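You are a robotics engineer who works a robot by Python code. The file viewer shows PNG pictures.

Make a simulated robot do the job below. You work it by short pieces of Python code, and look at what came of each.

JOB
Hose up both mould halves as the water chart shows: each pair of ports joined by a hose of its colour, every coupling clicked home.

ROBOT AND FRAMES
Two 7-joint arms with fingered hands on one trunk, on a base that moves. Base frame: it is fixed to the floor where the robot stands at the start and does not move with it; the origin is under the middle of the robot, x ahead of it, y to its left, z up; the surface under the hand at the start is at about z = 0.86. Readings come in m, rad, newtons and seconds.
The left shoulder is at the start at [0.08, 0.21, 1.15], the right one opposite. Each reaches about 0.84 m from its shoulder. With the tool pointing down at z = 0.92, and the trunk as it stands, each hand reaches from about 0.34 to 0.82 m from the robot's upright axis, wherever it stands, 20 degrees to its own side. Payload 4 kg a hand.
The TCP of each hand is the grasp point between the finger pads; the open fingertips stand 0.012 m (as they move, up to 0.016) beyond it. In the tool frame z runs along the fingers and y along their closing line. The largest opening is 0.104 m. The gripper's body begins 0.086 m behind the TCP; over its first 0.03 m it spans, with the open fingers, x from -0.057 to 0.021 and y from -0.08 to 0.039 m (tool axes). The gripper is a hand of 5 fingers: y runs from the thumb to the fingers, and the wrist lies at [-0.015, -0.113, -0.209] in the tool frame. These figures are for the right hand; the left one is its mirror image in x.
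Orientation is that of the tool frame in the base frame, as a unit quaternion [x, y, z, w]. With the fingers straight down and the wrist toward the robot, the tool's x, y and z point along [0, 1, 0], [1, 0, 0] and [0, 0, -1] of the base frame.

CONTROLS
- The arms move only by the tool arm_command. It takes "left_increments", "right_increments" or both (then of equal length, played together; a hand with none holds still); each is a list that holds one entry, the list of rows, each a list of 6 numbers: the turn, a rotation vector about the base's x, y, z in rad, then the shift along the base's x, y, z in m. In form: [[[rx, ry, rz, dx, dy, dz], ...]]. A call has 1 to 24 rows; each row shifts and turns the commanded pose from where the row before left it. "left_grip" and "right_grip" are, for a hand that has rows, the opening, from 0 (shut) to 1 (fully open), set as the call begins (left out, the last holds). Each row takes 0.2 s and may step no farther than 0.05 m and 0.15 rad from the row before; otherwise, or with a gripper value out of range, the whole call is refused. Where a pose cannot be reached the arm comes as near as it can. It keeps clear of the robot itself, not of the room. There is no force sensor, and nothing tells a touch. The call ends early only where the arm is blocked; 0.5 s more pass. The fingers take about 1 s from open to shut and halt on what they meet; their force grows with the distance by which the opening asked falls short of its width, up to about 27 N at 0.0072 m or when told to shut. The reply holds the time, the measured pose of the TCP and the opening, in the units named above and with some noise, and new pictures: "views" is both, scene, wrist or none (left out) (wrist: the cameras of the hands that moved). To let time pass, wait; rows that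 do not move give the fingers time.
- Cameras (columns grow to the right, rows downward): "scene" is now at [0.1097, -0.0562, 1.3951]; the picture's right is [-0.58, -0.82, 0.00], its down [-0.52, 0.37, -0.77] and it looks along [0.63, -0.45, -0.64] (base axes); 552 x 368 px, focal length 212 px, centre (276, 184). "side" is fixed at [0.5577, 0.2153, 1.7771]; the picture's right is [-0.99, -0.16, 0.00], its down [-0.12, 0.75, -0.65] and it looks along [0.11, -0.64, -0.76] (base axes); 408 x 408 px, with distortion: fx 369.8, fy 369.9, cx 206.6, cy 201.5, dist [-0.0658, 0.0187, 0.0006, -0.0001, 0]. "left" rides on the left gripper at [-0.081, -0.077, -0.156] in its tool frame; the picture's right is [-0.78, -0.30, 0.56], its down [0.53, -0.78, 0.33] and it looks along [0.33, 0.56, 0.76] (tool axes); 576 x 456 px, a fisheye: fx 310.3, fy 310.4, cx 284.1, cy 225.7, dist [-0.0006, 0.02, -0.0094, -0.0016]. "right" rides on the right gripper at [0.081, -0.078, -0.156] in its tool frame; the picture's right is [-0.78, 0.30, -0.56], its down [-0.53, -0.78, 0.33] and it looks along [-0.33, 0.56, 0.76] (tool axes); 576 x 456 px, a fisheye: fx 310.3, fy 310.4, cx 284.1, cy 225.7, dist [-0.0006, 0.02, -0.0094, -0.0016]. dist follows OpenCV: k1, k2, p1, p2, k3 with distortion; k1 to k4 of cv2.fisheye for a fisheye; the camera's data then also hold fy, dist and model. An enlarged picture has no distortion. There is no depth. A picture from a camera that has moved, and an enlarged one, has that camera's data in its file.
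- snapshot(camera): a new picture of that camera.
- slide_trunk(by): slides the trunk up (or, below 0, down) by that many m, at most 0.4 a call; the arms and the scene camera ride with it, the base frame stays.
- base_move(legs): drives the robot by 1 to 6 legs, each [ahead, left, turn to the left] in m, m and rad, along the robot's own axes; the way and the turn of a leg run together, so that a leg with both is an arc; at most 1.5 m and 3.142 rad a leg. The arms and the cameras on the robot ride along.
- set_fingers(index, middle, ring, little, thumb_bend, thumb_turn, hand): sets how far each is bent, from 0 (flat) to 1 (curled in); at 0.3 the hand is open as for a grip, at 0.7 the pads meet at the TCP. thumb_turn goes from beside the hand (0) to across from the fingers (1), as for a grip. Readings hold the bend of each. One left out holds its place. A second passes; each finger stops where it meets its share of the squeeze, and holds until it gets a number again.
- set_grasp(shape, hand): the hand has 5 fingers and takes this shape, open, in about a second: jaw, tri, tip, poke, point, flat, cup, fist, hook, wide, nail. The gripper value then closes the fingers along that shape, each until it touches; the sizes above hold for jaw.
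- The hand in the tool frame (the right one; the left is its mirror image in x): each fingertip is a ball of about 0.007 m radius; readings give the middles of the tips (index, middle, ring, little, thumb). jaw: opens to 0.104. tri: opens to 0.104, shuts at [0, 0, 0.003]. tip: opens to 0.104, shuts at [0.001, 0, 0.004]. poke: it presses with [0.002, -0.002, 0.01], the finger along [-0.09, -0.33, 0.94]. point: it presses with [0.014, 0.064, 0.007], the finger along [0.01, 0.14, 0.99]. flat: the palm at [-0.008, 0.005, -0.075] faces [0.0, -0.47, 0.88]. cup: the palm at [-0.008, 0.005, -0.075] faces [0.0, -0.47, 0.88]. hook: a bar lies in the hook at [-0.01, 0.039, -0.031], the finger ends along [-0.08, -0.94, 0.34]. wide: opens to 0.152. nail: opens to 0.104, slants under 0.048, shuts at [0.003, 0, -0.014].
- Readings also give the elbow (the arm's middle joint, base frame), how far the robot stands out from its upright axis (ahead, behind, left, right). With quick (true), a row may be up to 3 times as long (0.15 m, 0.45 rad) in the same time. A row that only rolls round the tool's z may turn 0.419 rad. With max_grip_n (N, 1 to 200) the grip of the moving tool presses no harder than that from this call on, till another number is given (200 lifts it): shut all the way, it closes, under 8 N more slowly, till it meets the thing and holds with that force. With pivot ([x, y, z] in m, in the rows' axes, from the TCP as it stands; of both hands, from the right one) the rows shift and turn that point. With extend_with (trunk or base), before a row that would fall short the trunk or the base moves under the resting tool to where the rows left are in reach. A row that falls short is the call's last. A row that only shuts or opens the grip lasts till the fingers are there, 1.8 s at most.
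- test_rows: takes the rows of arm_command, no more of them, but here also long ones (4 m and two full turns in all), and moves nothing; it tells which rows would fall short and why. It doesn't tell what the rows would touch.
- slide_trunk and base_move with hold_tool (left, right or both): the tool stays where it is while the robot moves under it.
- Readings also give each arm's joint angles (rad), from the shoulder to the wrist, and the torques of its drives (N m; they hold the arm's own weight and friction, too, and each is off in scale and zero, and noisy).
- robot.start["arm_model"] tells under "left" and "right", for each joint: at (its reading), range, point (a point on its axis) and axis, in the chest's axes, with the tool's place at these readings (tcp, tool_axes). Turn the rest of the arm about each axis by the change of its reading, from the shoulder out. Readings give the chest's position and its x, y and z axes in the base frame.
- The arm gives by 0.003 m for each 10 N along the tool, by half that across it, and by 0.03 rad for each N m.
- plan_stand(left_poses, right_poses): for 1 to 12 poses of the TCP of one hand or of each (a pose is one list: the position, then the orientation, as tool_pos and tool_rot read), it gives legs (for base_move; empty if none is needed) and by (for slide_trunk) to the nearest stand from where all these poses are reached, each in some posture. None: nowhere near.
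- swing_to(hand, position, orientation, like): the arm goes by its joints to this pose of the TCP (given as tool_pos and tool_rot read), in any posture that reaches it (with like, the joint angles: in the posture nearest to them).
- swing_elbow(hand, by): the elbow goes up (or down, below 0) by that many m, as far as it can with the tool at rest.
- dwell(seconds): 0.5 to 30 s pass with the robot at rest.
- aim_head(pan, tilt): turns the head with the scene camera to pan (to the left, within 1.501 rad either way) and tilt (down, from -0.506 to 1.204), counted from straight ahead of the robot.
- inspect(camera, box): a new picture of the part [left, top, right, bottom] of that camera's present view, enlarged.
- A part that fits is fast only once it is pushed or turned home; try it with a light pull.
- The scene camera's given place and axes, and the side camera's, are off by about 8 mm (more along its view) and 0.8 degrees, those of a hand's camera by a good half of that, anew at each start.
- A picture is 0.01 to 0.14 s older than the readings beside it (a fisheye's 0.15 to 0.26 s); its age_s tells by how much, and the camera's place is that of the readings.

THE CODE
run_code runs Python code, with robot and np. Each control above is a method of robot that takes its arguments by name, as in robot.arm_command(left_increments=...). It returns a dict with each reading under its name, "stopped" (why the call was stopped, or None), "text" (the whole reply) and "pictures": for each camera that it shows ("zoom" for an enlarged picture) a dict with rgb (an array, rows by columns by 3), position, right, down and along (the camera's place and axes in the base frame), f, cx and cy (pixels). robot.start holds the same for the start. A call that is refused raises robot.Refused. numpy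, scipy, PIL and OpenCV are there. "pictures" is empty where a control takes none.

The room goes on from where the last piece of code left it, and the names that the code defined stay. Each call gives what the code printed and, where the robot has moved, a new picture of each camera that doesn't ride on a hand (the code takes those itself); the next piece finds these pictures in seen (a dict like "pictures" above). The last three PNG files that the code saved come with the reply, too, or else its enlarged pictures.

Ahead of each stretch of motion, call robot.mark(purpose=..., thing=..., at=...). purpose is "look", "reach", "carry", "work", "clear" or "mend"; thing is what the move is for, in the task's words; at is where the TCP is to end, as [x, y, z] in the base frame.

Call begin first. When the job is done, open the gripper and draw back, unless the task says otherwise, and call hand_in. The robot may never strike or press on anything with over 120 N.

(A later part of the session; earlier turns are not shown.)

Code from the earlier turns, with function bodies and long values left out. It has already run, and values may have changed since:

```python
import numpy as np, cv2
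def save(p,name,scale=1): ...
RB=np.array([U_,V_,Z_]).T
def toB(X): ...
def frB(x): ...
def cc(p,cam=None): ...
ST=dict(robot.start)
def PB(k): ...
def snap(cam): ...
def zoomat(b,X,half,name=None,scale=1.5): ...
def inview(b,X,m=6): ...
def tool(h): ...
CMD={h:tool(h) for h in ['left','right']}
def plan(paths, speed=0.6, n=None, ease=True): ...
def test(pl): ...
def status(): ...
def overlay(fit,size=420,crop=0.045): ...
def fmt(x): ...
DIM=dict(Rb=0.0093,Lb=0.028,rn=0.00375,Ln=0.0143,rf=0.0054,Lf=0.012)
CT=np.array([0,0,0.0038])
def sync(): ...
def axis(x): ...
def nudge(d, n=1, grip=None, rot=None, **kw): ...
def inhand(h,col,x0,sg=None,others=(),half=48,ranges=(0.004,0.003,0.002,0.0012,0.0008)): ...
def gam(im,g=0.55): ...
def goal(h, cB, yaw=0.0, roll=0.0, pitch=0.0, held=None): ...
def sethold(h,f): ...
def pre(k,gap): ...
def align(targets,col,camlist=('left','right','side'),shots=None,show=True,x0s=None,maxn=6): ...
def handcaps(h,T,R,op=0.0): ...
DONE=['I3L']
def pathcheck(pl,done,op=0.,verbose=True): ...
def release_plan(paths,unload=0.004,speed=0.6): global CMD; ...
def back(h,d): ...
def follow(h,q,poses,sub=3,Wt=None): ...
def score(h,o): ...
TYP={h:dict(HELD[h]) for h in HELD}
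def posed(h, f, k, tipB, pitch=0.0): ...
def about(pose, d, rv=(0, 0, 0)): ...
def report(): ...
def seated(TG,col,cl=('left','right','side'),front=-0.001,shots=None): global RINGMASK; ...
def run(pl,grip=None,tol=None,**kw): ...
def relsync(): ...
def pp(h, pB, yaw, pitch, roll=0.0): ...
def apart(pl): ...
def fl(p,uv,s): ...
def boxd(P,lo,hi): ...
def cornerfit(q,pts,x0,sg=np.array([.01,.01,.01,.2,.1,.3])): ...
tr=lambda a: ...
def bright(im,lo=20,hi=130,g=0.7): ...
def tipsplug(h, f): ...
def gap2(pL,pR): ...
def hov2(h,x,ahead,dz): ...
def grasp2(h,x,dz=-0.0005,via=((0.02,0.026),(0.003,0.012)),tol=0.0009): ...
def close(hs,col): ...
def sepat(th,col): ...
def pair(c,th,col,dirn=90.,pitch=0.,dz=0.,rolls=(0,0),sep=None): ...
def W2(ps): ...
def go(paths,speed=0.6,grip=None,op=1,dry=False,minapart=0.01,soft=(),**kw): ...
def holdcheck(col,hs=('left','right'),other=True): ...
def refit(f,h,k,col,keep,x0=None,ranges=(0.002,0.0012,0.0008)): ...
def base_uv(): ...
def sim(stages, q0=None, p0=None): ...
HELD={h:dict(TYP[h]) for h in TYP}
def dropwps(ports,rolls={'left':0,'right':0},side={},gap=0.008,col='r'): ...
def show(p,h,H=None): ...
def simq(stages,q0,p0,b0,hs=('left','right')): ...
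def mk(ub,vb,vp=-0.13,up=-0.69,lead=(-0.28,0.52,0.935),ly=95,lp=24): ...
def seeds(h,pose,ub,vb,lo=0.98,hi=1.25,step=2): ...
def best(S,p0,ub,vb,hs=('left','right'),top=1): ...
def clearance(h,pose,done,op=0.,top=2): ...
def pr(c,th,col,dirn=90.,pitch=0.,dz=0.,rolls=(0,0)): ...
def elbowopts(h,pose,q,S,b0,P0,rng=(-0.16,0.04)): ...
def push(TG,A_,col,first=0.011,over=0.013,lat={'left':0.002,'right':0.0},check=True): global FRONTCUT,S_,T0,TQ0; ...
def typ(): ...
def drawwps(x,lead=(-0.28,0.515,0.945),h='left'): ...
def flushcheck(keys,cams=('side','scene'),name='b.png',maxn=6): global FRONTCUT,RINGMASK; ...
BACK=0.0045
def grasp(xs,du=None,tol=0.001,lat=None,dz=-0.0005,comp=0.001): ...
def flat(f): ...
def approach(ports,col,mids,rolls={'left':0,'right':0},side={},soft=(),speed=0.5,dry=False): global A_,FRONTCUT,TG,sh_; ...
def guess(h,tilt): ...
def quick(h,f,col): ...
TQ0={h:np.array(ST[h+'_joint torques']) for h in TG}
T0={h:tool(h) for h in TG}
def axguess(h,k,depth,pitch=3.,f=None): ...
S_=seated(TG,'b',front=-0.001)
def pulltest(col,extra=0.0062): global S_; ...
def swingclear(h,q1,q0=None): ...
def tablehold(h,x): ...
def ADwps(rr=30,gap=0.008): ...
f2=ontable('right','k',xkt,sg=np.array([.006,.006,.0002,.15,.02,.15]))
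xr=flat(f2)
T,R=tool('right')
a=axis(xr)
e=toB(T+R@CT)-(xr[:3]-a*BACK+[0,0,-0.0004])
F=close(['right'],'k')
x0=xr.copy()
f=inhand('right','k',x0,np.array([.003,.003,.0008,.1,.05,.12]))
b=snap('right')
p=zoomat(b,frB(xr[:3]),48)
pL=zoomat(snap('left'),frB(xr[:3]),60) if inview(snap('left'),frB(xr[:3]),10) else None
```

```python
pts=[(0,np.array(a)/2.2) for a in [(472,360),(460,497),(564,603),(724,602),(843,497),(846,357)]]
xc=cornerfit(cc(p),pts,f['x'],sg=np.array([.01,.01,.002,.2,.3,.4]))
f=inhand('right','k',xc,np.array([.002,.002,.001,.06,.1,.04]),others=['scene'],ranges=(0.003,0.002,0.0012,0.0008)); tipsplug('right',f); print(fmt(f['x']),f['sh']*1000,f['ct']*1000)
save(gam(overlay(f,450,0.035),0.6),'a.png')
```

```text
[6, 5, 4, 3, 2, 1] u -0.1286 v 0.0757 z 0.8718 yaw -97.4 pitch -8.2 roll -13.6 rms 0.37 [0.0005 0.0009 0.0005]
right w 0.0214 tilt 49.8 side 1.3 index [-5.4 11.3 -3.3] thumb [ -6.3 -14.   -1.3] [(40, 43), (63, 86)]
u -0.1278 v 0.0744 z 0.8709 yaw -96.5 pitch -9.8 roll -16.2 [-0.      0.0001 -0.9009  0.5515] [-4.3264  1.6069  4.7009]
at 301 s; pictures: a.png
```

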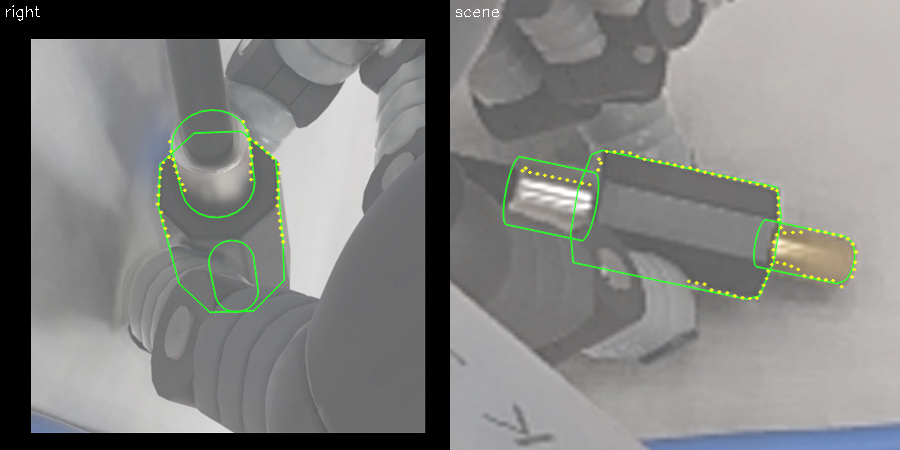

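```python
xg=np.array([-0.1295,0.0752,0.8713,np.radians(-98),np.radians(-7),np.radians(-14)]); a=axis(xg)
for rl in (0,-6,-10): print(rl,gap2(CMD['left'],pp('right',xg[:3]-a*BACK,-98,-3,rl)))
tgt=pp('right',xg[:3]-a*BACK+[-0.0005,0,0.0003],-98,-3,-8); print(gap2(CMD['left'],tgt),((tgt[0]-tool('right')[0])@RB*1000).round(1),clearance('right',tgt,DONE,1,2))
```

```text
0 (28, 'camera', 'wrist')
-6 (20, 'camera', 'wrist')
-10 (16, 'camera', 'wrist')
(18, 'camera', 'wrist') [-0.1  1.   3.5] [(33, 'table', 'middle'), (81, 'face', 'index')]
at 301 s; pictures: none, as the robot has not moved
```

```python
robot.mark(purpose='mend',thing='grip on the black coupling',at=tgt[0].tolist())
sync(); tgt=(tgt[0]-np.array([0,0,0.0004]),tgt[1])
nudge({'right':[0,0,0]},n=1,grip={'right':0.29})
r=run(plan({'right':[tgt]},n=2,ease=False))
b=snap('right'); p=zoomat(b,frB(xg[:3]),48)
f=inhand('right','k',xg,np.array([.002,.002,.001,.06,.1,.1]),others=['scene'],ranges=(0.003,0.002,0.0012,0.0008)); tipsplug('right',f); print(fmt(f['x']),f['sh']*1000,f['ct']*1000)
save(gam(overlay(f,450,0.035),0.6),'a.png'); save(cv2.resize(bright(p['rgb'],15,120,0.8),None,fx=1.5,fy=1.5,interpolation=cv2.INTER_CUBIC),'b.png')
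```

```text
right w 0.0308 tilt 42.9 side -1.8 index [-6.1 17.4  1.6] thumb [ -4.8 -18.5   1.9] [(51, 54), (47, 55)]
u -0.1297 v 0.0754 z 0.8712 yaw -100.4 pitch -5.8 roll -4.3 [ 0.0001  0.0001 -0.4684  0.2952] [-3.1042  0.4693  7.3332]
at 303 s; pictures: scene, side, a.png, b.png
```

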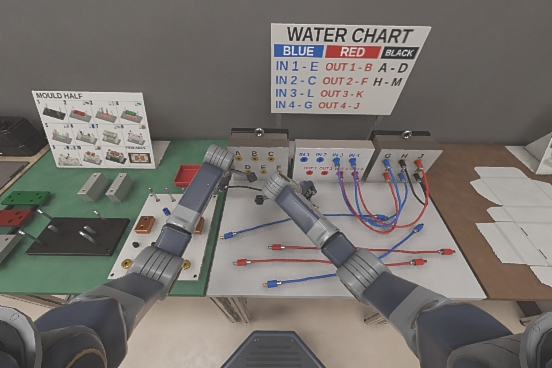

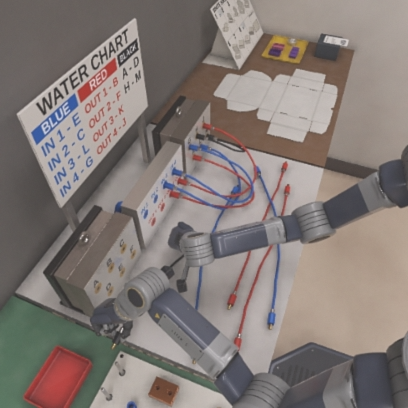

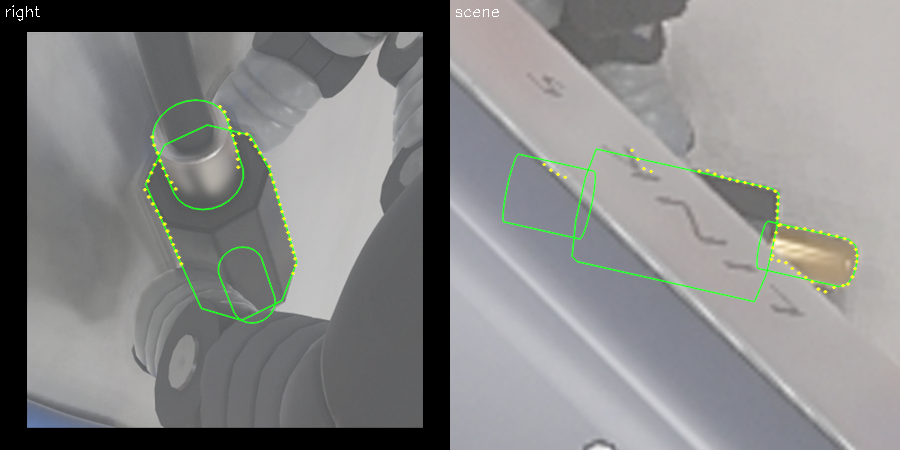

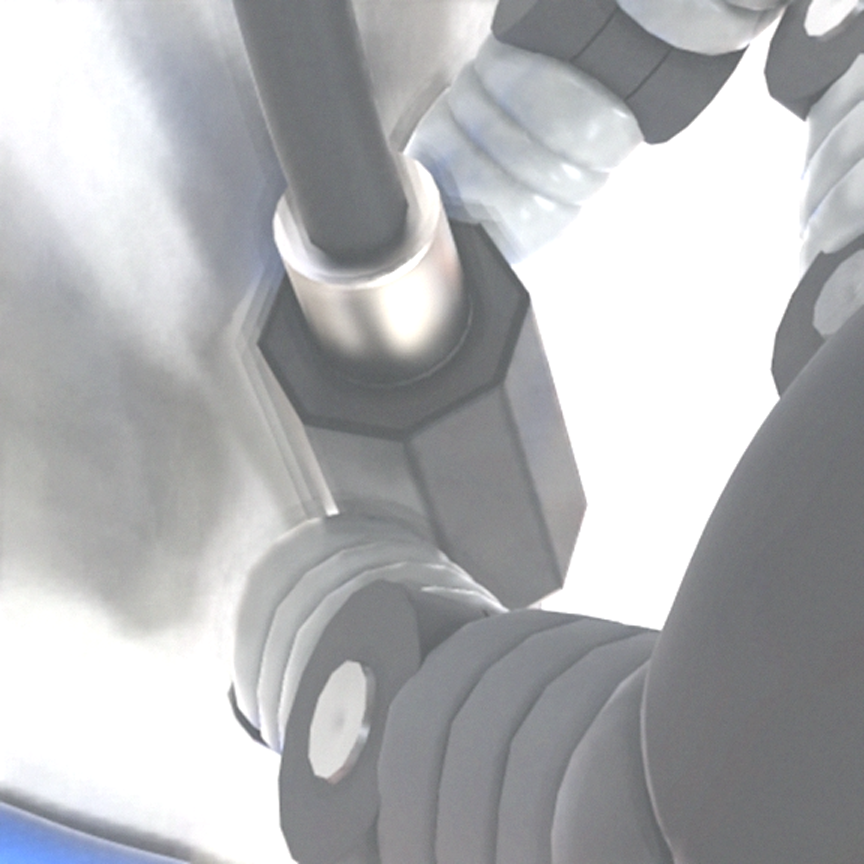

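```python
nudge({'right':[0,0,-0.0012]},n=1)
nudge({'right':[0,0,0]},n=4,grip={'right':0})
x0=f['x'].copy()
f=inhand('right','k',x0,np.array([.002,.002,.001,.06,.1,.12]),others=['scene'],ranges=(0.003,0.002,0.0012,0.0008)); tipsplug('right',f); print(fmt(f['x']),f['sh']*1000,f['ct']*1000)
p=zoomat(snap('right'),frB(xg[:3]),48)
save(np.hstack([cv2.resize(bright(p['rgb'],15,130,0.8),(450,450)),gam(overlay(f,450,0.035),0.6)]),'a.png')
```

```text
right w 0.0115 tilt 41.4 side -1.0 index [-6.9 11.5  0.4] thumb [ -5.2 -13.9   1.7] [(45, 45), (40, 48)]
u -0.1284 v 0.0770 z 0.8713 yaw -99.2 pitch -4.5 roll -7.5 [ 0.0002 -0.0001 -0.2264  0.8312] [-3.3242  0.9594  7.8913]
at 306 s; pictures: scene, side, a.png
```

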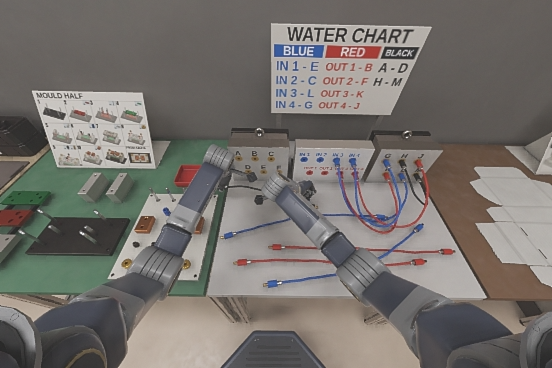

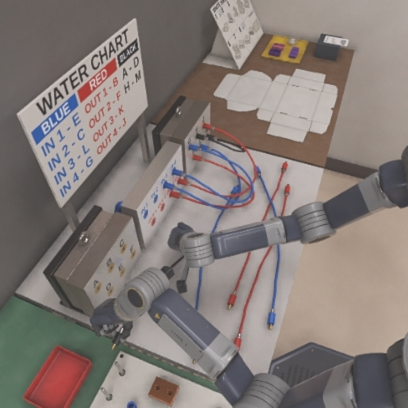

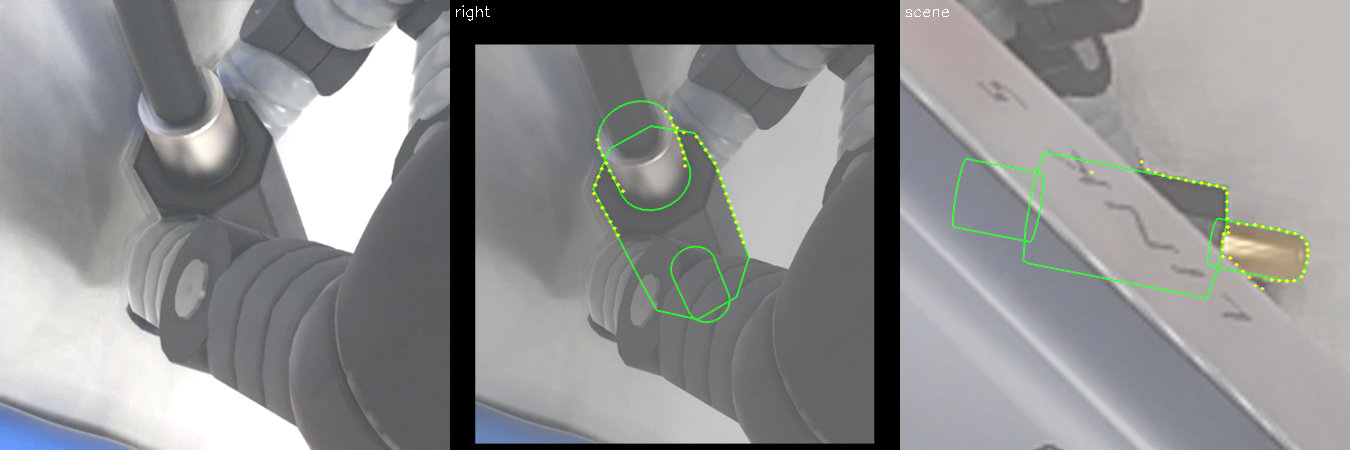

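```python
sethold('right',f); sync()
def ADwps(rr=30,gap=0.008):
    return [(goal('left',[-0.078,0.41,0.945],82,-10,-15),goal('right',[-0.128,0.079,0.905],-95,-5,0)),
       (goal('left',[-0.09,0.402,1.005],62,-6,-4),goal('right',[-0.125,0.085,0.975],-76,0,8)),
       pr([-0.115,0.27,1.03],48,'k',87,10,dz=0.015,rolls=(-4,3)),
       pr([-0.11,0.30,1.025],75,'k',90,10,dz=0.03,rolls=(-4,10)),
       (goal('left',[-0.085,0.365,1.025],2,-3,3),goal('right',[-0.085,0.255,0.97],-2,rr*0.7,8)),
       (goal('left',pre('A',gap)+[-0.012,0.004,0.012],0,0,1),goal('right',pre('D',gap)+[-0.012,-0.018,0.012],0,rr,2)),
       (goal('left',pre('A',gap),0,0,0),goal('right',pre('D',gap),0,rr,0))]
c=ADwps(33); print([gap2(*p) for p in c]); print([round(np.linalg.norm(np.array(show(p[0],'left',HELD['left'])[0])-show(p[1],'right',HELD['right'])[0]),3) for p in c])
pl=go(W2(c),speed=0.5,op=0,dry=True)
print(gap2(goal('left',pre('A',-0.0143)),goal('right',pre('D',-0.0143),0,33)), score('right',follow('right',follow('right',ST['right_joint angles'],pl['right'][1])[-1][0],[goal('right',pre('D',-0.03),0,33)])))
```

```text
[(9, 'camera', 'wrist'), (25, 'camera', 'wrist'), (122, 'camera', 'camera'), (110, 'index', 'index'), (66, 'index', 'index'), (36, 'index', 'ring'), (18, 'index', 'ring')]
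[np.float64(0.337), np.float64(0.32), np.float64(0.279), np.float64(0.192), np.float64(0.123), np.float64(0.087), np.float64(0.076)]
left 33 rows [(24, 'green posts', 'little', 0), (28, 'face', 'little', 32), (62, 'green low', 'thumb', 0)]
right 33 rows [(33, 'face', 'thumb', 32), (38, 'table', 'middle', 0), (90, 'hose I3L', 'little', 0)]
hands apart 8
every row is in reach
left fingertips at the last pose, as now bent (base frame): [[0.827, -0.162, 0.984], [0.803, -0.141, 1.041], [0.813, -0.141, 1.057], [0.821, -0.142, 1.067], [0.833, -0.136, 0.985
left {'s': np.float64(0.4248985093322341), 'mg': np.float64(0.56), 'j6': np.float64(1.19), 'elz': np.float64(1.02), 'inn': np.float64(0.26), 'err': np.float64(0.0), 'qend': array([ 0.46,  0.86, -0.7 ,  1.13,  1.12, -1.19, -1.66])}
right {'s': np.float64(0.1736854848323093), 'mg': np.float64(0.4), 'j6': np.float64(0.27), 'elz': np.float64(1.01), 'inn': np.float64(0.19), 'err': np.float64(0.0), 'qend': array([ 0.02,  0.74, -0.8 ,  0.71,  2.2 , -0.53, -2.4 ])}
(18, 'index', 'ring') {'s': np.float64(0.3626965313495593), 'mg': np.float64(0.36), 'j6': np.float64(0.64), 'elz': np.float64(1.08), 'inn': np.float64(0.19), 'err': np.float64(0.0), 'qend': array([-0.12,  0.88, -0.67,  0.4 ,  2.31, -0.64, -2.55])}
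at 306 s; pictures: scene, side
```

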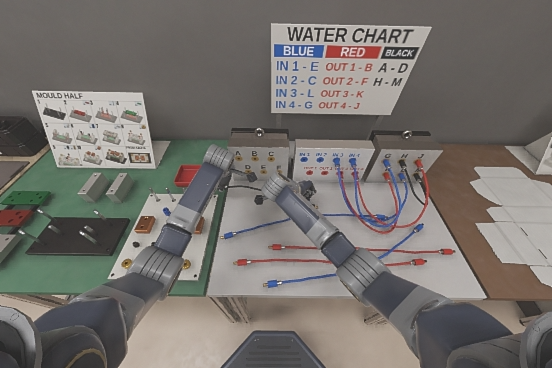

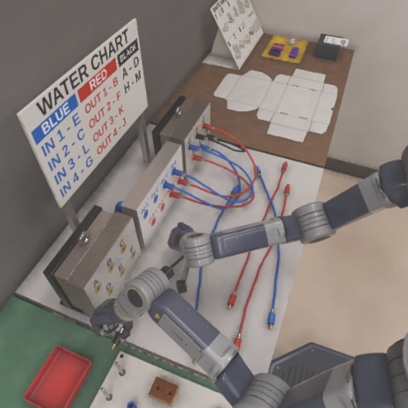

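```python
def ADwps(rr=30,gap=0.008):
    return [(goal('left',[-0.078,0.41,0.94],80,-10,-17),goal('right',[-0.127,0.079,0.90],-92,-4,-2)),
       (goal('left',[-0.09,0.40,1.0],60,-6,-6),goal('right',[-0.125,0.085,0.97],-74,0,6)),
       pr([-0.115,0.27,1.03],48,'k',87,10,dz=0.015,rolls=(-4,3)),
       pr([-0.11,0.30,1.025],75,'k',90,10,dz=0.03,rolls=(-4,10)),
       (goal('left',[-0.085,0.365,1.025],2,-3,3),goal('right',[-0.085,0.255,0.97],-2,rr*0.7,8)),
       (goal('left',pre('A',gap)+[-0.012,0.004,0.012],0,0,1),goal('right',pre('D',gap)+[-0.012,-0.018,0.012],0,rr,2)),
       (goal('left',pre('A',gap),0,0,0),goal('right',pre('D',gap),0,rr,0))]
c=ADwps(30); print([gap2(*p) for p in c]); b0=base_uv(); q0={h:ST[h+'_joint angles'] for h in CMD}
for ub,vb in [(b0[0],b0[1]),(-0.67,0.21),(-0.67,0.25),(-0.69,0.26),(-0.65,0.21)]:
    o=simq([W2(c[:3]),('base',ub,vb),W2(c[3:]),{'left':[goal('left',pre('A',-0.03))],'right':[goal('right',pre('D',-0.03),0,30)]}],q0,CMD,b0)
    for h in o: print(ub,vb,h,str([(a['mg'],a['j6'],a['elz']) for a in o[h]]).replace('np.float64',''),o[h][-1]['qend'])
```

```text
[(29, 'camera', 'wrist'), (42, 'camera', 'wrist'), (122, 'camera', 'camera'), (110, 'index', 'index'), (65, 'index', 'index'), (34, 'index', 'ring'), (16, 'index', 'ring')]
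-0.6970472912024605 0.20343650523782975 left [((0.58), (1.29), (1.02)), ((0.7), (1.2), (1.02)), ((0.82), (1.15), (1.08))] [ 0.37  0.97 -0.66  0.91  1.17 -1.15 -1.75]
-0.6970472912024605 0.20343650523782975 right [((0.45), (1.22), (1.01)), ((0.7), (0.32), (1.01)), ((0.41), (0.51), (1.06))] [-0.1   0.88 -0.7   0.44  2.22 -0.6  -2.47]
-0.67 0.21 left [((0.58), (1.29), (1.02)), ((0.66), (1.23), (1.02)), ((0.79), (1.18), (1.07))] [ 0.42  0.89 -0.69  1.07  1.12 -1.18 -1.67]
-0.67 0.21 right [((0.45), (1.22), (1.01)), ((0.75), (0.37), (1.0)), ((0.65), (0.46), (1.05))] [ 0.01  0.78 -0.79  0.68  2.11 -0.53 -2.33]
-0.67 0.25 left [((0.58), (1.29), (1.02)), ((0.69), (1.18), (1.02)), ((0.84), (1.13), (1.07))] [ 0.35  0.89 -0.7   1.08  1.08 -1.13 -1.59]
-0.67 0.25 right [((0.45), (1.22), (1.01)), ((0.72), (0.54), (1.0)), ((0.71), (0.55), (1.04))] [ 0.12  0.74 -0.78  0.74  2.03 -0.6  -2.29]
-0.69 0.26 left [((0.58), (1.29), (1.02)), ((0.73), (1.14), (1.02)), ((0.88), (1.09), (1.08))] [ 0.29  0.95 -0.69  0.97  1.11 -1.09 -1.62]
-0.69 0.26 right [((0.45), (1.22), (1.01)), ((0.76), (0.56), (1.0)), ((0.58), (0.6), (1.05))] [ 0.08  0.8  -0.73  0.61  2.08 -0.66 -2.36]
-0.65 0.21 left [((0.58), (1.29), (1.02)), ((0.62), (1.25), (1.01)), ((0.76), (1.2), (1.05))] [ 0.46  0.83 -0.7   1.18  1.09 -1.2  -1.63]
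-0.65 0.21 right [((0.45), (1.22), (1.01)), ((0.7), (0.39), (1.0)), ((0.75), (0.43), (1.04))] [ 0.07  0.71 -0.84  0.81  2.03 -0.49 -2.25]
at 306 s; pictures: none, as the robot has not moved
```

```python
robot.mark(purpose='carry',thing='black hose to A and D',at=c[-1][0][0].tolist())
r=go(W2(c),speed=0.5,op=0); status()
TG={'left':'A','right':'D'}; FRONTCUT=-0.001; A_,sh_=align(TG,'k',maxn=4)
for h in TG: tipsplug(h,A_[h])
```

```text
left 32 rows [(23, 'green posts', 'little', 0), (28, 'face', 'little', 31), (61, 'green low', 'thumb', 0)]
right 32 rows [(33, 'face', 'thumb', 31), (37, 'table', 'middle', 0), (90, 'hose I3L', 'little', 0)]
hands apart 16
left tcp [-0.0468  0.348   0.9886] err mm [-3.2  0.1 -0.2] rot err deg [-0.45 -0.39 -0.47] w 0.0109 elbow [-0.43  0.52  1.08] q [ 0.48  0.85 -0.71  1.17  1.13 -1.2  -1.66]
right tcp [-0.0443  0.3096  0.9151] err mm [-0.3 -4.6 -2.5] rot err deg [-0.33  0.01 -0.01] w 0.0131 elbow [-0.42 -0.03  1.05] q [ 0.04  0.74 -0.84  0.78  2.04 -0.48 -2.26]
left A tip mm [-12.    4.6   2.9] front [-26.3   3.6   2. ] yaw 4.0 pitch 3.3 [(44, 46), (13, 15), (15, 17)] sh [-0.1  0.2 -2.5 -1.3  0.1 -0.2] in tool [ 3.1 -0.9  6.3] [ 0.844 -0.096  0.528]
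right D tip mm [-9.3 -4.7 -4.9] front [-23.6  -4.5  -4.8] yaw -0.7 pitch -0.6 [(38, 38), (64, 69), (8, 15)] sh [ 0.6 -0.9  0.4  0.3  0.2 -0.6] in tool [-2.1 -0.4  8.2] [-0.749 -0.034  0.662]
left w 0.0109 tilt 32.1 side -5.5 index [-5.9 11.8 -0.4] thumb [ -3.4 -14.8   1.3] [(44, 46), (13, 15), (15, 17)]
right w 0.0131 tilt 41.5 side -2.0 index [-6.  15.2  0.9] thumb [ -5.7 -13.    1. ] [(38, 38), (64, 69), (8, 15)]
at 314 s; pictures: scene, side, a.png
```

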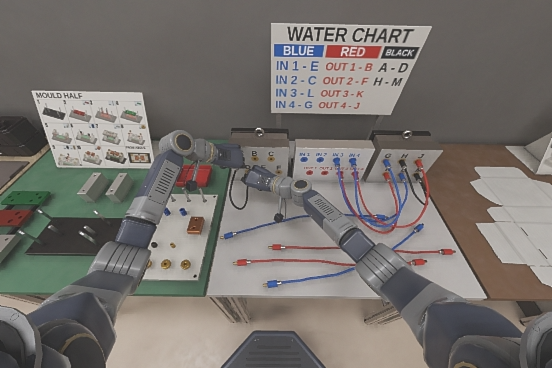

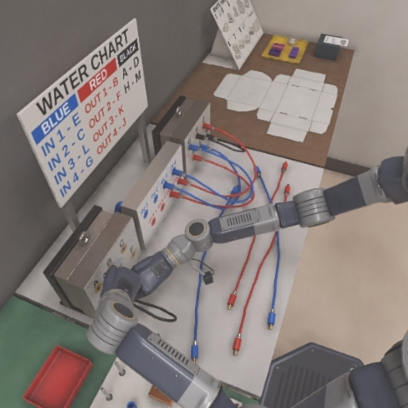

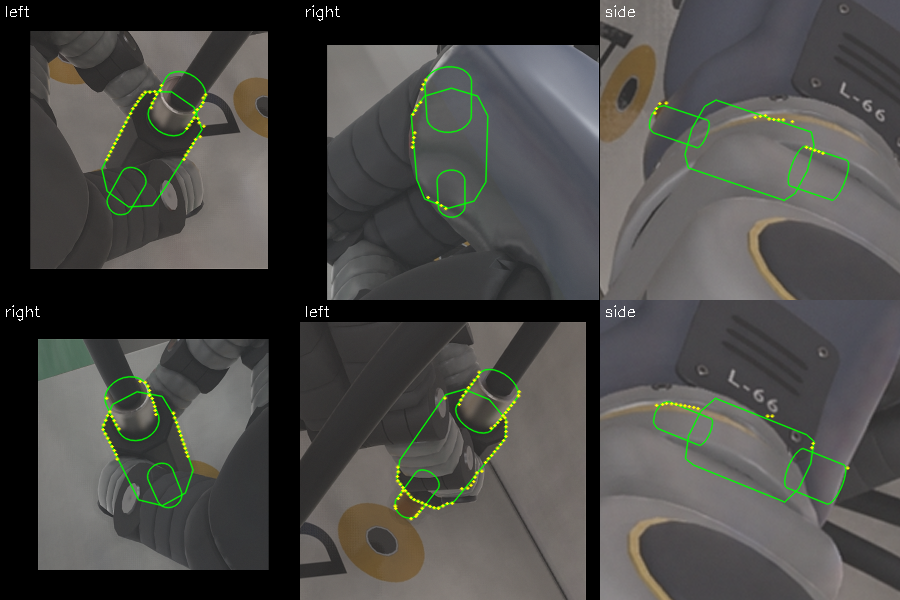

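```python
for c_ in sh_: print(c_,list(sh_[c_]['obs'].keys()) if isinstance(sh_[c_]['obs'],dict) else len(sh_[c_]['obs']))
save(np.hstack([gam(sh_['left']['b']['rgb'],0.6),gam(sh_['right']['b']['rgb'],0.6)]),'a.png',1.3)
save(gam(zoomat(snap('scene'),frB(PB('A')+[-0.03,-0.02,-0.03]),36)['rgb'],0.6),'b.png',1.6)
```

```text
left 4
right 1
side 4
at 314 s; pictures: a.png, b.png
```

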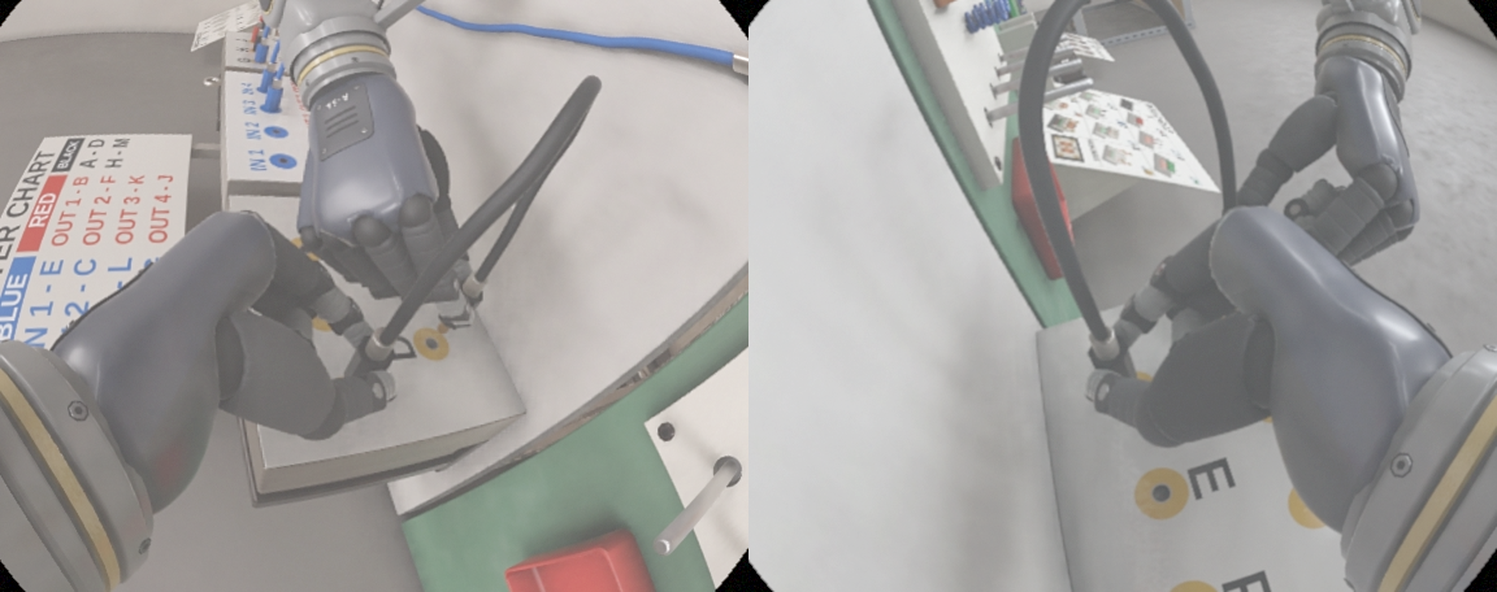

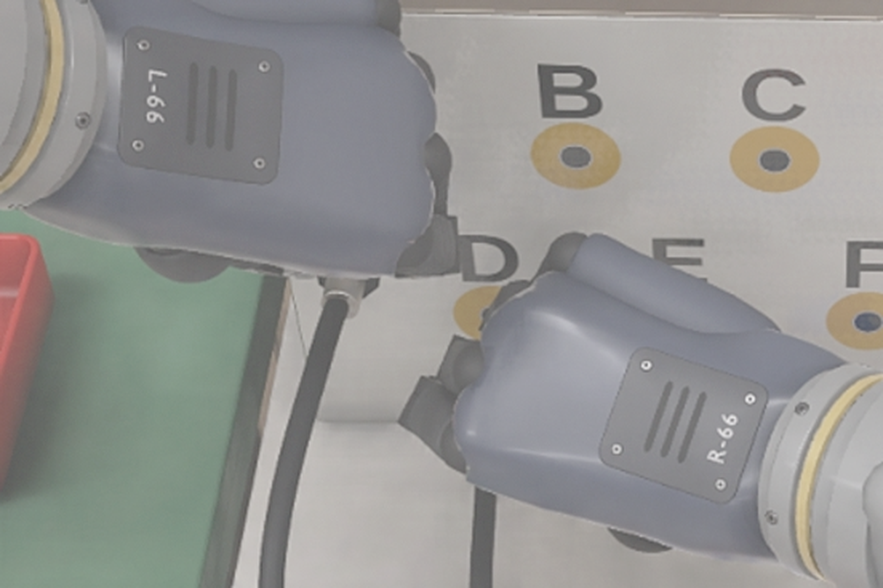

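```python
print(sh_['left']['info'],sh_['right']['info'],sh_['left']['e']*1000,sh_['right']['e']*1000)
fD=refit(A_['right'],'right','D','k',[0,1],ranges=(0.003,0.002,0.0012,0.0008)); tipsplug('right',fD)
fA=refit(A_['left'],'left','A','k',[0],ranges=(0.003,0.002,0.0012,0.0008)); tipsplug('left',fA)
sethold('right',fD); sethold('left',fA)
TG={'right':'D'}
robot.mark(purpose='work',thing='black hose coupling into D',at=goal('right',pre('D',-0.0143),0,30)[0].tolist())
r=run(plan({'right':[posed('right',fD,'D',[-0.002,0,0],np.radians(0.5))]},n=2,ease=False))
A_,sh_=align(TG,'k',camlist=('left','right'),maxn=4); status()
```

```text
[('D', 61, np.float64(0.003)), ('I1', 64, np.float64(0.004)), ('I2', 64, np.float64(0.003)), ('I3', 49, np.float64(0.004))] [('E', 64, np.float64(-0.0))] [-0.498   0.5176 -0.6315 -2.1351 -1.1435  0.2902] [-0.5885 -0.5596  0.3473  1.1552 -0.9269  0.3584]
right D tip mm [-9.8 -3.8 -4.4] yaw -0.5 pitch -0.6 [(40, 41), (64, 68)] [ 0.3  0.1  0.3 -0.1] sd [0.26 0.21 0.2 ]
right w 0.0131 tilt 41.6 side -1.8 index [-5.5 14.3  0.8] thumb [ -5.3 -13.9   0.9] [(40, 41), (64, 68)]
left A tip mm [-13.5   6.2   4.2] yaw 4.9 pitch 3.9 [(41, 43)] [-0. -0.] sd [1.08 0.77 0.7 ]
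left w 0.0109 tilt 31.5 side -6.4 index [-4.8 13.  -1.6] thumb [ -1.9 -13.5   0.1] [(41, 43)]
right D tip mm [-2.9 -0.   1.1] front [-17.2  -0.2   0.7] yaw 0.8 pitch 1.7 [(42, 42), (62, 67)] sh [-0.  -0.2  0.   0.2] in tool [-3.3  1.5  9.4] [-0.755 -0.003  0.656]
left tcp [-0.0469  0.3479  0.9887] err mm [-3.4  0.  -0.1] rot err deg [-0.45 -0.39 -0.47] w 0.0109 elbow [-0.43  0.52  1.08] q [ 0.48  0.85 -0.71  1.17  1.13 -1.2  -1.66]
right tcp [-0.0393  0.3109  0.9182] err mm [-3.  -6.8 -3.2] rot err deg [-0.32  0.15 -0.44] w 0.0131 elbow [-0.42 -0.03  1.06] q [ 0.02  0.75 -0.8   0.74  2.06 -0.49 -2.3 ]
at 315 s; pictures: scene, side, a.png
```

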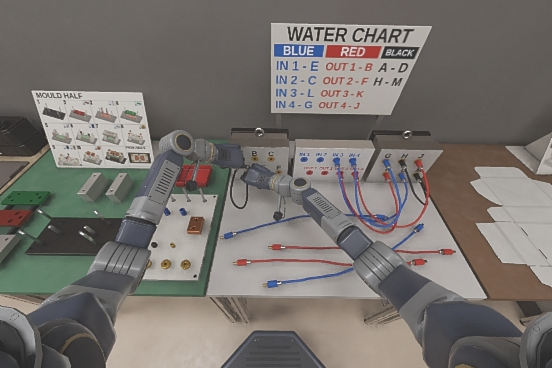

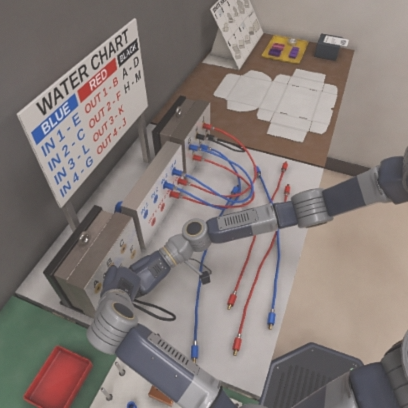

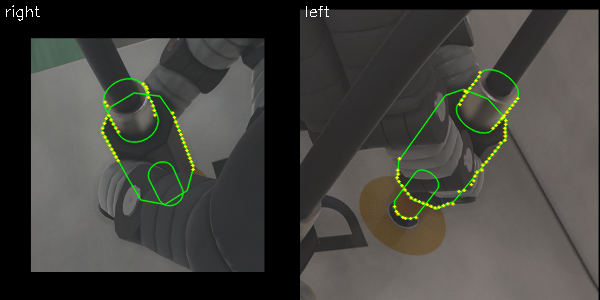

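```python
def push(TG,A_,col,over=0.0145,cl=('left','right','side'),comp={'left':(0.004,1.5),'right':(0.0048,2.5)},check=True):
    global TQ0,T0,FRONTCUT,S_
    for h in TG: sethold(h,A_[h])
    TQ0={h:np.array(ST[h+'_joint torques']) for h in TG}; T0={h:tool(h) for h in TG}; first={h:-A_[h]['tip'][0]+0.009 for h in TG}; P={}
    for h in TG:
        t=A_[h]['tip']; cz=(A_[h]['x'][:3]-PB(TG[h]))
        P[h]=[back(h,[-t[0]*0.6,-t[1],-t[2]*0.8]),back(h,[first[h],-(t[1]+cz[1])/2,-(t[2]+cz[2])/2+0.0008])]
    run(plan(P,n=4,ease=False),tol=0.03); report()
    mv={h:((tool(h)[0]-T0[h][0])@RB)[0]-first[h] for h in TG}
    if check and min(mv.values())<-0.0045: print('not entered?'); return False
    P={}
    for h in TG:
        R=CMD[h][1]; th=-(R[:,1]@RB); th[0]=0; th/=np.linalg.norm(th)      # toward the thumb
        ax=np.cross(th,[1.,0,0]); tilt=np.degrees(np.arcsin(HELD[h]['at'][2])); lean=np.clip(39-tilt,0,6); sg=1 if h=='left' else -1
        d,ang=comp[h]; rest=-A_[h]['front'][0]+over-first[h]
        P[h]=[about(CMD[h],np.array([rest*f,0,0])+th*d*g,ax*ang*g-th*sg*lean*g) for f,g in ((0.45,0.6),(1,1))]
    run(plan(P,n=5,ease=False),tol=0.035); report()
    FRONTCUT=-0.003; S_=seated(TG,col,cl=cl)
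    for h in TG: tipsplug(h,S_[h])
    return True
R=CMD['right'][1]; th=-(R[:,1]@RB); print(th,np.cross(th,[1,0,0]))
push(TG,A_,'k',cl=('left','right'))
```

```text
[ 0.0354 -0.8658 -0.4991] [ 0.     -0.4991  0.8658]
right moved [13.   1.4 -0.6] force [3.9 3.  0.5] 0.0132
right moved [21.5  0.9 -0.5] force [25.5  6.  -5.7] 0.0114
right D front mm [ 0.3 -0.1 -0.3] sd 0.26 yaw -0.0 pitch 2.4 [(33, 34), (35, 42)] in tool [-0.5  1.2  6.7] [-0.768 -0.069  0.637]
right w 0.0114 tilt 39.7 side -3.9 index [-3.7 12.1  0.7] thumb [ -5.2 -13.2  -0.3] [(33, 34), (35, 42)]
at 318 s; pictures: scene, side, a.png
```

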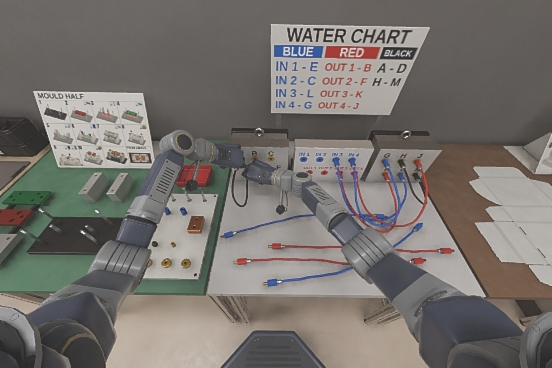

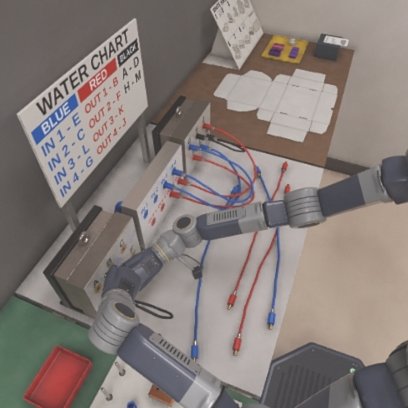

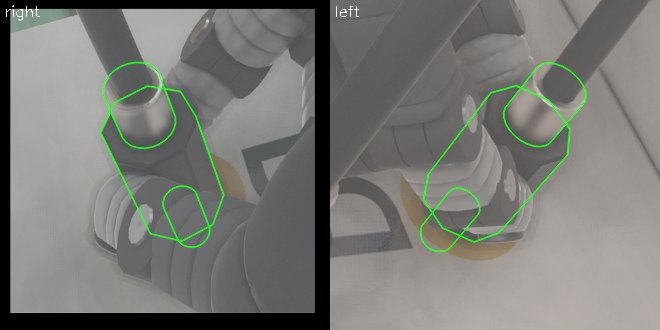

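```python
nudge({'right':[-0.017,0.003,0.0018]},n=4,tol=0.03); report(); S_=seated(TG,'k',cl=('left','right'),front=-0.0005)
# where could the right hand stand, on its way out, to see A's nose?
def seeA(pose,k='A',h='right'):
    m=1 if h=='right' else -1; T,R=pose; cam=T+R@np.array([0.081*m,-0.078,-0.156]); al=R@np.array([-0.33*m,0.56,0.76]); X=frB(PB(k)+[-0.008,0,0]); d=X-cam; out=[]
    for hh,ps in ((h,pose),('left' if h=='right' else 'right',CMD['left' if h=='right' else 'right'])):
        P,Rr,Nm=handcaps(hh,*ps,1 if hh==h else 0); m_=Nm!='camera'; P=frB(P[m_]); Rr=Rr[m_]; s=np.clip((P-cam)@d/(d@d),0,1); dd=np.linalg.norm(P-cam-s[:,None]*d,axis=1)-Rr; out.append((round(dd.min()*1000),str(Nm[m_][dd.argmin()])))
    return out,round(np.degrees(np.arccos(d@al/np.linalg.norm(d)))),toB(cam).round(2),round(np.linalg.norm(d),2)
for c_,y_,r_ in [([-0.05,0.27,0.95],0,15),([-0.05,0.22,0.97],0,0),([-0.05,0.2,0.99],0,0),([-0.06,0.17,1.0],0,0),([-0.06,0.22,1.03],0,0),([-0.06,0.2,0.96],-15,0),([-0.06,0.2,1.0],-20,0)]:
    print(c_,y_,r_,seeA(goal('right',c_,y_,r_,held=TYP['right'])))
```

```text
right moved [19.3  0.6 -1.4] force [-0.5  1.   0.8] 0.0107
right D front mm [ 0.3 -0.3 -0.1] sd 0.27 yaw 1.0 pitch 1.2 [(34, 34), (34, 37)] in tool [-2.   1.2  8.1] [-0.743 -0.05   0.667]
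[-0.05, 0.27, 0.95] 0 15 ([(-3, 'middle'), (7, 'index')], 10, array([-0.21,  0.17,  1.01]), np.float64(0.27))
[-0.05, 0.22, 0.97] 0 0 ([(-4, 'index'), (10, 'index')], 13, array([-0.21,  0.14,  1.05]), np.float64(0.3))
[-0.05, 0.2, 0.99] 0 0 ([(5, 'index'), (12, 'index')], 12, array([-0.21,  0.12,  1.07]), np.float64(0.32))
[-0.06, 0.17, 1.0] 0 0 ([(10, 'index'), (13, 'index')], 13, array([-0.22,  0.09,  1.08]), np.float64(0.35))
[-0.06, 0.22, 1.03] 0 0 ([(10, 'index'), (11, 'index')], 4, array([-0.22,  0.14,  1.11]), np.float64(0.33))
[-0.06, 0.2, 0.96] -15 0 ([(13, 'palm'), (6, 'index')], 19, array([-0.24,  0.16,  1.04]), np.float64(0.3))
[-0.06, 0.2, 1.0] -20 0 ([(25, 'index'), (4, 'index')], 16, array([-0.24,  0.18,  1.08]), np.float64(0.3))
at 320 s; pictures: scene, side, a.png
```

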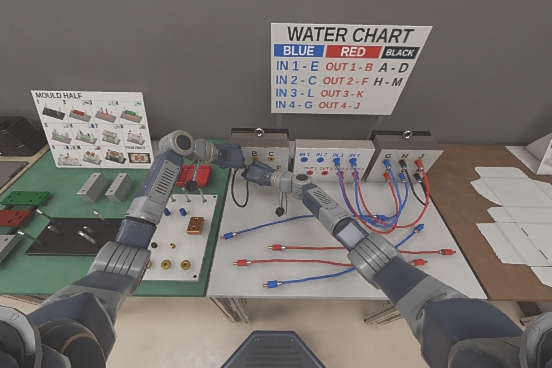

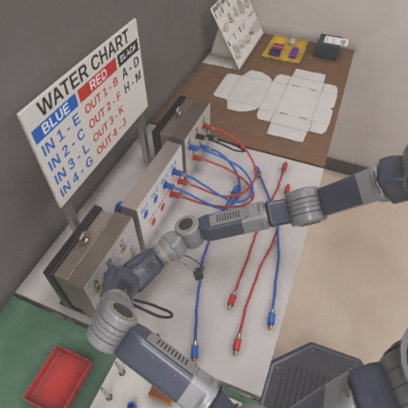

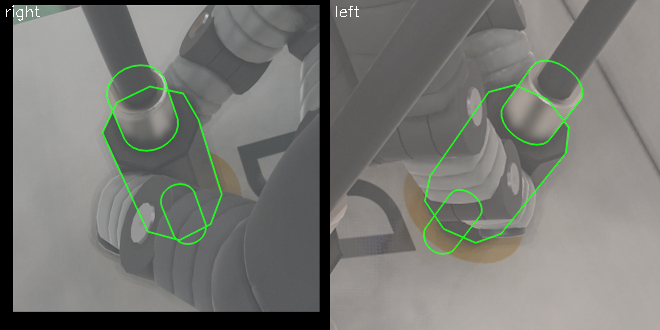

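```python
nudge({'right':[-0.004,0,0]},n=1,tol=0.03); report(); S_=seated(TG,'k',cl=('left','right'),front=-0.0005)
assert S_['right']['front'][0]>-0.001
keep=CMD['left']; relsync(); CMD['left']=keep
R=CMD['right'][1]; up=-(R[:,2]@RB); print(up)
W={'right':[back('right',[-0.012,-0.014,0.022]),goal('right',[-0.05,0.255,0.96],0,16,held=TYP['right']),goal('right',[-0.05,0.19,0.995],-8,0,held=TYP['right'])]}
pl=release_plan(W); pathcheck(pl,DONE,1); print([gap2(CMD['left'],p)[0] for p in pl['right'][1]], seeA(W['right'][-1]), score('right',follow('right',ST['right_joint angles'],pl['right'][1])))
t=test(pl)['text']; assert 'every row is in reach' in t
robot.mark(purpose='clear',thing='black coupling in D',at=W['right'][-1][0].tolist())
r=run(pl,grip={'right':0.31})
TG={'left':'A'}; FRONTCUT=-0.001; A_,sh_=align(TG,'k',camlist=('left','right'),maxn=4); tipsplug('left',A_['left'])
```

```text
right moved [18.3  0.2 -0.3] force [-9.7 -1.9  1.7] 0.0105
right D front mm [ 0.  -0.6 -0.1] sd 0.27 yaw 2.8 pitch 1.1 [(35, 36), (36, 38)] in tool [-2.6  1.3  8.3] [-0.731 -0.019  0.682]
[-0.6764 -0.4063  0.6143]
right 12 rows [(8, 'face', 'thumb', 0), (42, 'table', 'camera', 0), (99, 'hose I3L', 'wrist', 3), (120, 'green posts', 'index', 0)]
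[19, 19, 18, 17, 22, 26, 33, 42, 54, 67, 77, 83] ([(17, 'index'), (11, 'index')], 14, array([-0.22,  0.13,  1.07]), np.float64(0.32)) {'s': np.float64(0.3820240314176808), 'mg': np.float64(0.52), 'j6': np.float64(0.48), 'elz': np.float64(1.06), 'inn': np.float64(0.21), 'err': np.float64(0.0), 'qend': array([ 0.46,  1.23, -1.52,  1.3 ,  1.17, -0.64, -0.82])}
left A tip mm [-10.1  -0.7   1. ] front [-24.4   0.1   1. ] yaw -3.1 pitch -0.3 [(40, 42), (56, 61)] sh [-0.  -0.1 -0.1  0.1] in tool [4.3 0.5 7.6] [0.813 0.029 0.582]
left w 0.0099 tilt 35.6 side 1.6 index [-6.1 11.1 -0.4] thumb [ -6.7 -14.4   0.8] [(40, 42), (56, 61)]
at 324 s; pictures: scene, side, a.png
```

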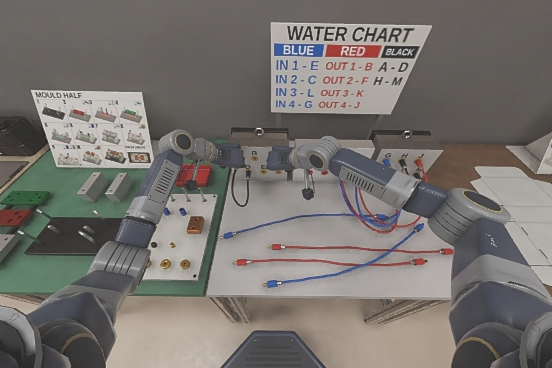

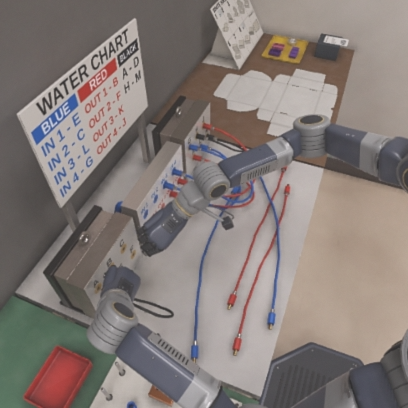

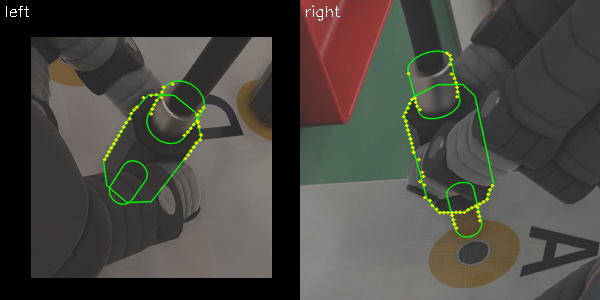

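```python
sethold('left',A_['left'])
robot.mark(purpose='work',thing='black hose coupling into A',at=goal('left',pre('A',-0.0143))[0].tolist())
r=run(plan({'left':[posed('left',A_['left'],'A',[-0.002,0,0],np.radians(0.5))]},n=2,ease=False))
A_,sh_=align(TG,'k',camlist=('left','right'),maxn=4); save(overlay(A_['left'],400,0.035),'b.png')
assert np.linalg.norm(A_['left']['tip'][1:])<0.0016 and abs(A_['left']['x'][3])<0.06
push(TG,A_,'k',cl=('left','right'))
```

```text
left A tip mm [-2.6 -2.1 -1.1] front [-16.9  -1.9  -1. ] yaw -0.7 pitch -0.2 [(41, 43), (46, 54)] sh [ 0.2 -0.1  0.2  0.2] in tool [5.4 1.7 9.4] [0.809 0.03  0.588]
Traceback (most recent call last):
  File "code175", line 5, in <module>
    assert np.linalg.norm(A_['left']['tip'][1:])<0.0016 and abs(A_['left']['x'][3])<0.06
           ^^^^^^^^^^^^^^^^^^^^^^^^^^^^^^^^^^^^^^^^^^^^^^^^^^^^^^^^^^^^^^^^^^^^^^^^^^^^^
AssertionError
at 325 s; pictures: scene, side, a.png, b.png
```

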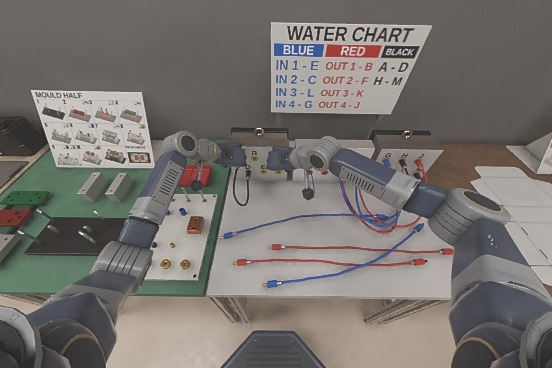

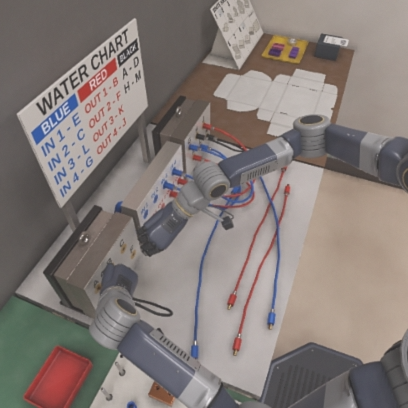

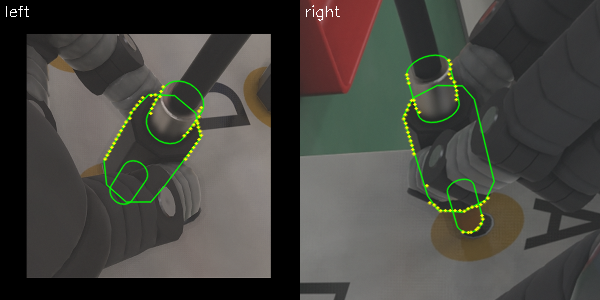

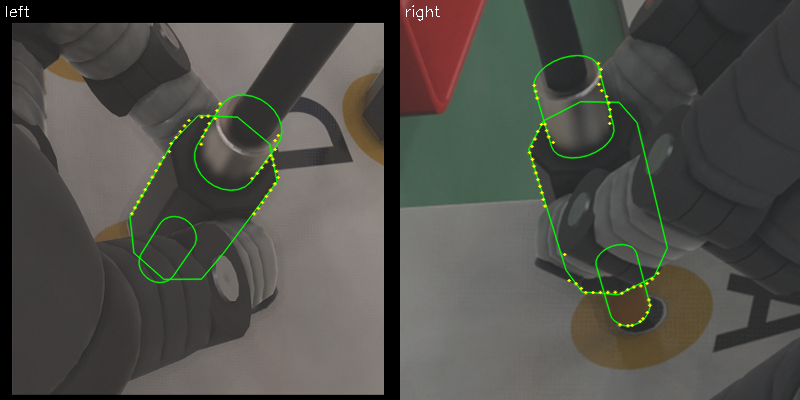

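```python
for c_ in sh_: print(c_,sh_[c_]['info'],(sh_[c_]['e']*1000).round(1),sh_[c_]['rms'])
A2,sh2=align(TG,'k',camlist=('left','right','scene'),maxn=7,x0s={'left':A_['left']['x']})
for c_ in sh2: print(c_,sh2[c_]['info'],(sh2[c_]['e']*1000).round(1),sh2[c_]['rms'])
g=refit(A2['left'],'left','A','k',[0,1]); tipsplug('left',g)
save(np.hstack([bright(v[0]['rgb'],10,110,0.8)[:368,:] if v[0]['rgb'].shape[0]==368 else cv2.resize(bright(v[0]['rgb'],10,110,0.8),(368,368)) for v in A2['left']['views']]),'b.png',1.3)
```

```text
left [('D', 47, np.float64(-0.008)), ('E', 51, np.float64(-0.02)), ('C', 55, np.float64(-0.016)), ('F', 64, np.float64(-0.017))] [-0.3  2.2 -4.8 12.2  2.2  6.9] 1.2746419397114035
right [('A', 52, np.float64(0.004)), ('D', 47, np.float64(0.004)), ('E', 64, np.float64(0.006)), ('C', 53, np.float64(0.005))] [-0.2 -1.4 -1.   2.5  0.5  2.3] 0.32151650803758297
left A tip mm [-2.3 -2.1 -0.9] front [-16.6  -1.9  -0.9] yaw -0.7 pitch -0.1 [(38, 42), (47, 53), (29, 29)] sh [ 0.4 -0.1  0.  -0.   0.1 -0.5] in tool [5.8 1.7 9.5] [0.809 0.029 0.587]
left [('D', 46, np.float64(-0.008)), ('E', 51, np.float64(-0.02)), ('C', 55, np.float64(-0.016)), ('F', 64, np.float64(-0.017))] [-0.3  2.2 -4.8 12.1  2.2  6.9] 1.2874244333898193
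right [('A', 52, np.float64(0.004)), ('D', 47, np.float64(0.004)), ('E', 64, np.float64(0.006)), ('C', 53, np.float64(0.005)), ('F', 64, np.float64(0.006)), ('I1', 64, np.float64(0.004)), ('O1', 64, np.float64(0.003))] [-0.2 -1.9 -1.3  1.   0.6  2.8] 0.22276514377929768
scene [('B', 64, np.float64(0.001)), ('D', 46, np.float64(0.002)), ('E', 64, np.float64(-0.001)), ('F', 43, np.float64(-0.003)), ('O1', 32, np.float64(-0.003)), ('O2', 49, np.float64(-0.0)), ('G', 45, np.float64(0.003))] [-0.   0.  -0.1 -0.   0.   0.1] 0.0820394966823098
left A tip mm [-2.7 -2.1 -1. ] yaw -0.7 pitch -0.2 [(42, 44), (45, 53)] [ 0.2 -0.1  0.2  0.2] sd [0.28 0.22 0.2 ]
left w 0.0099 tilt 36.0 side 1.7 index [-8.  10.   0.3] thumb [ -8.7 -15.5   1.5] [(42, 44), (45, 53)]
at 325 s; pictures: a.png, b.png
```

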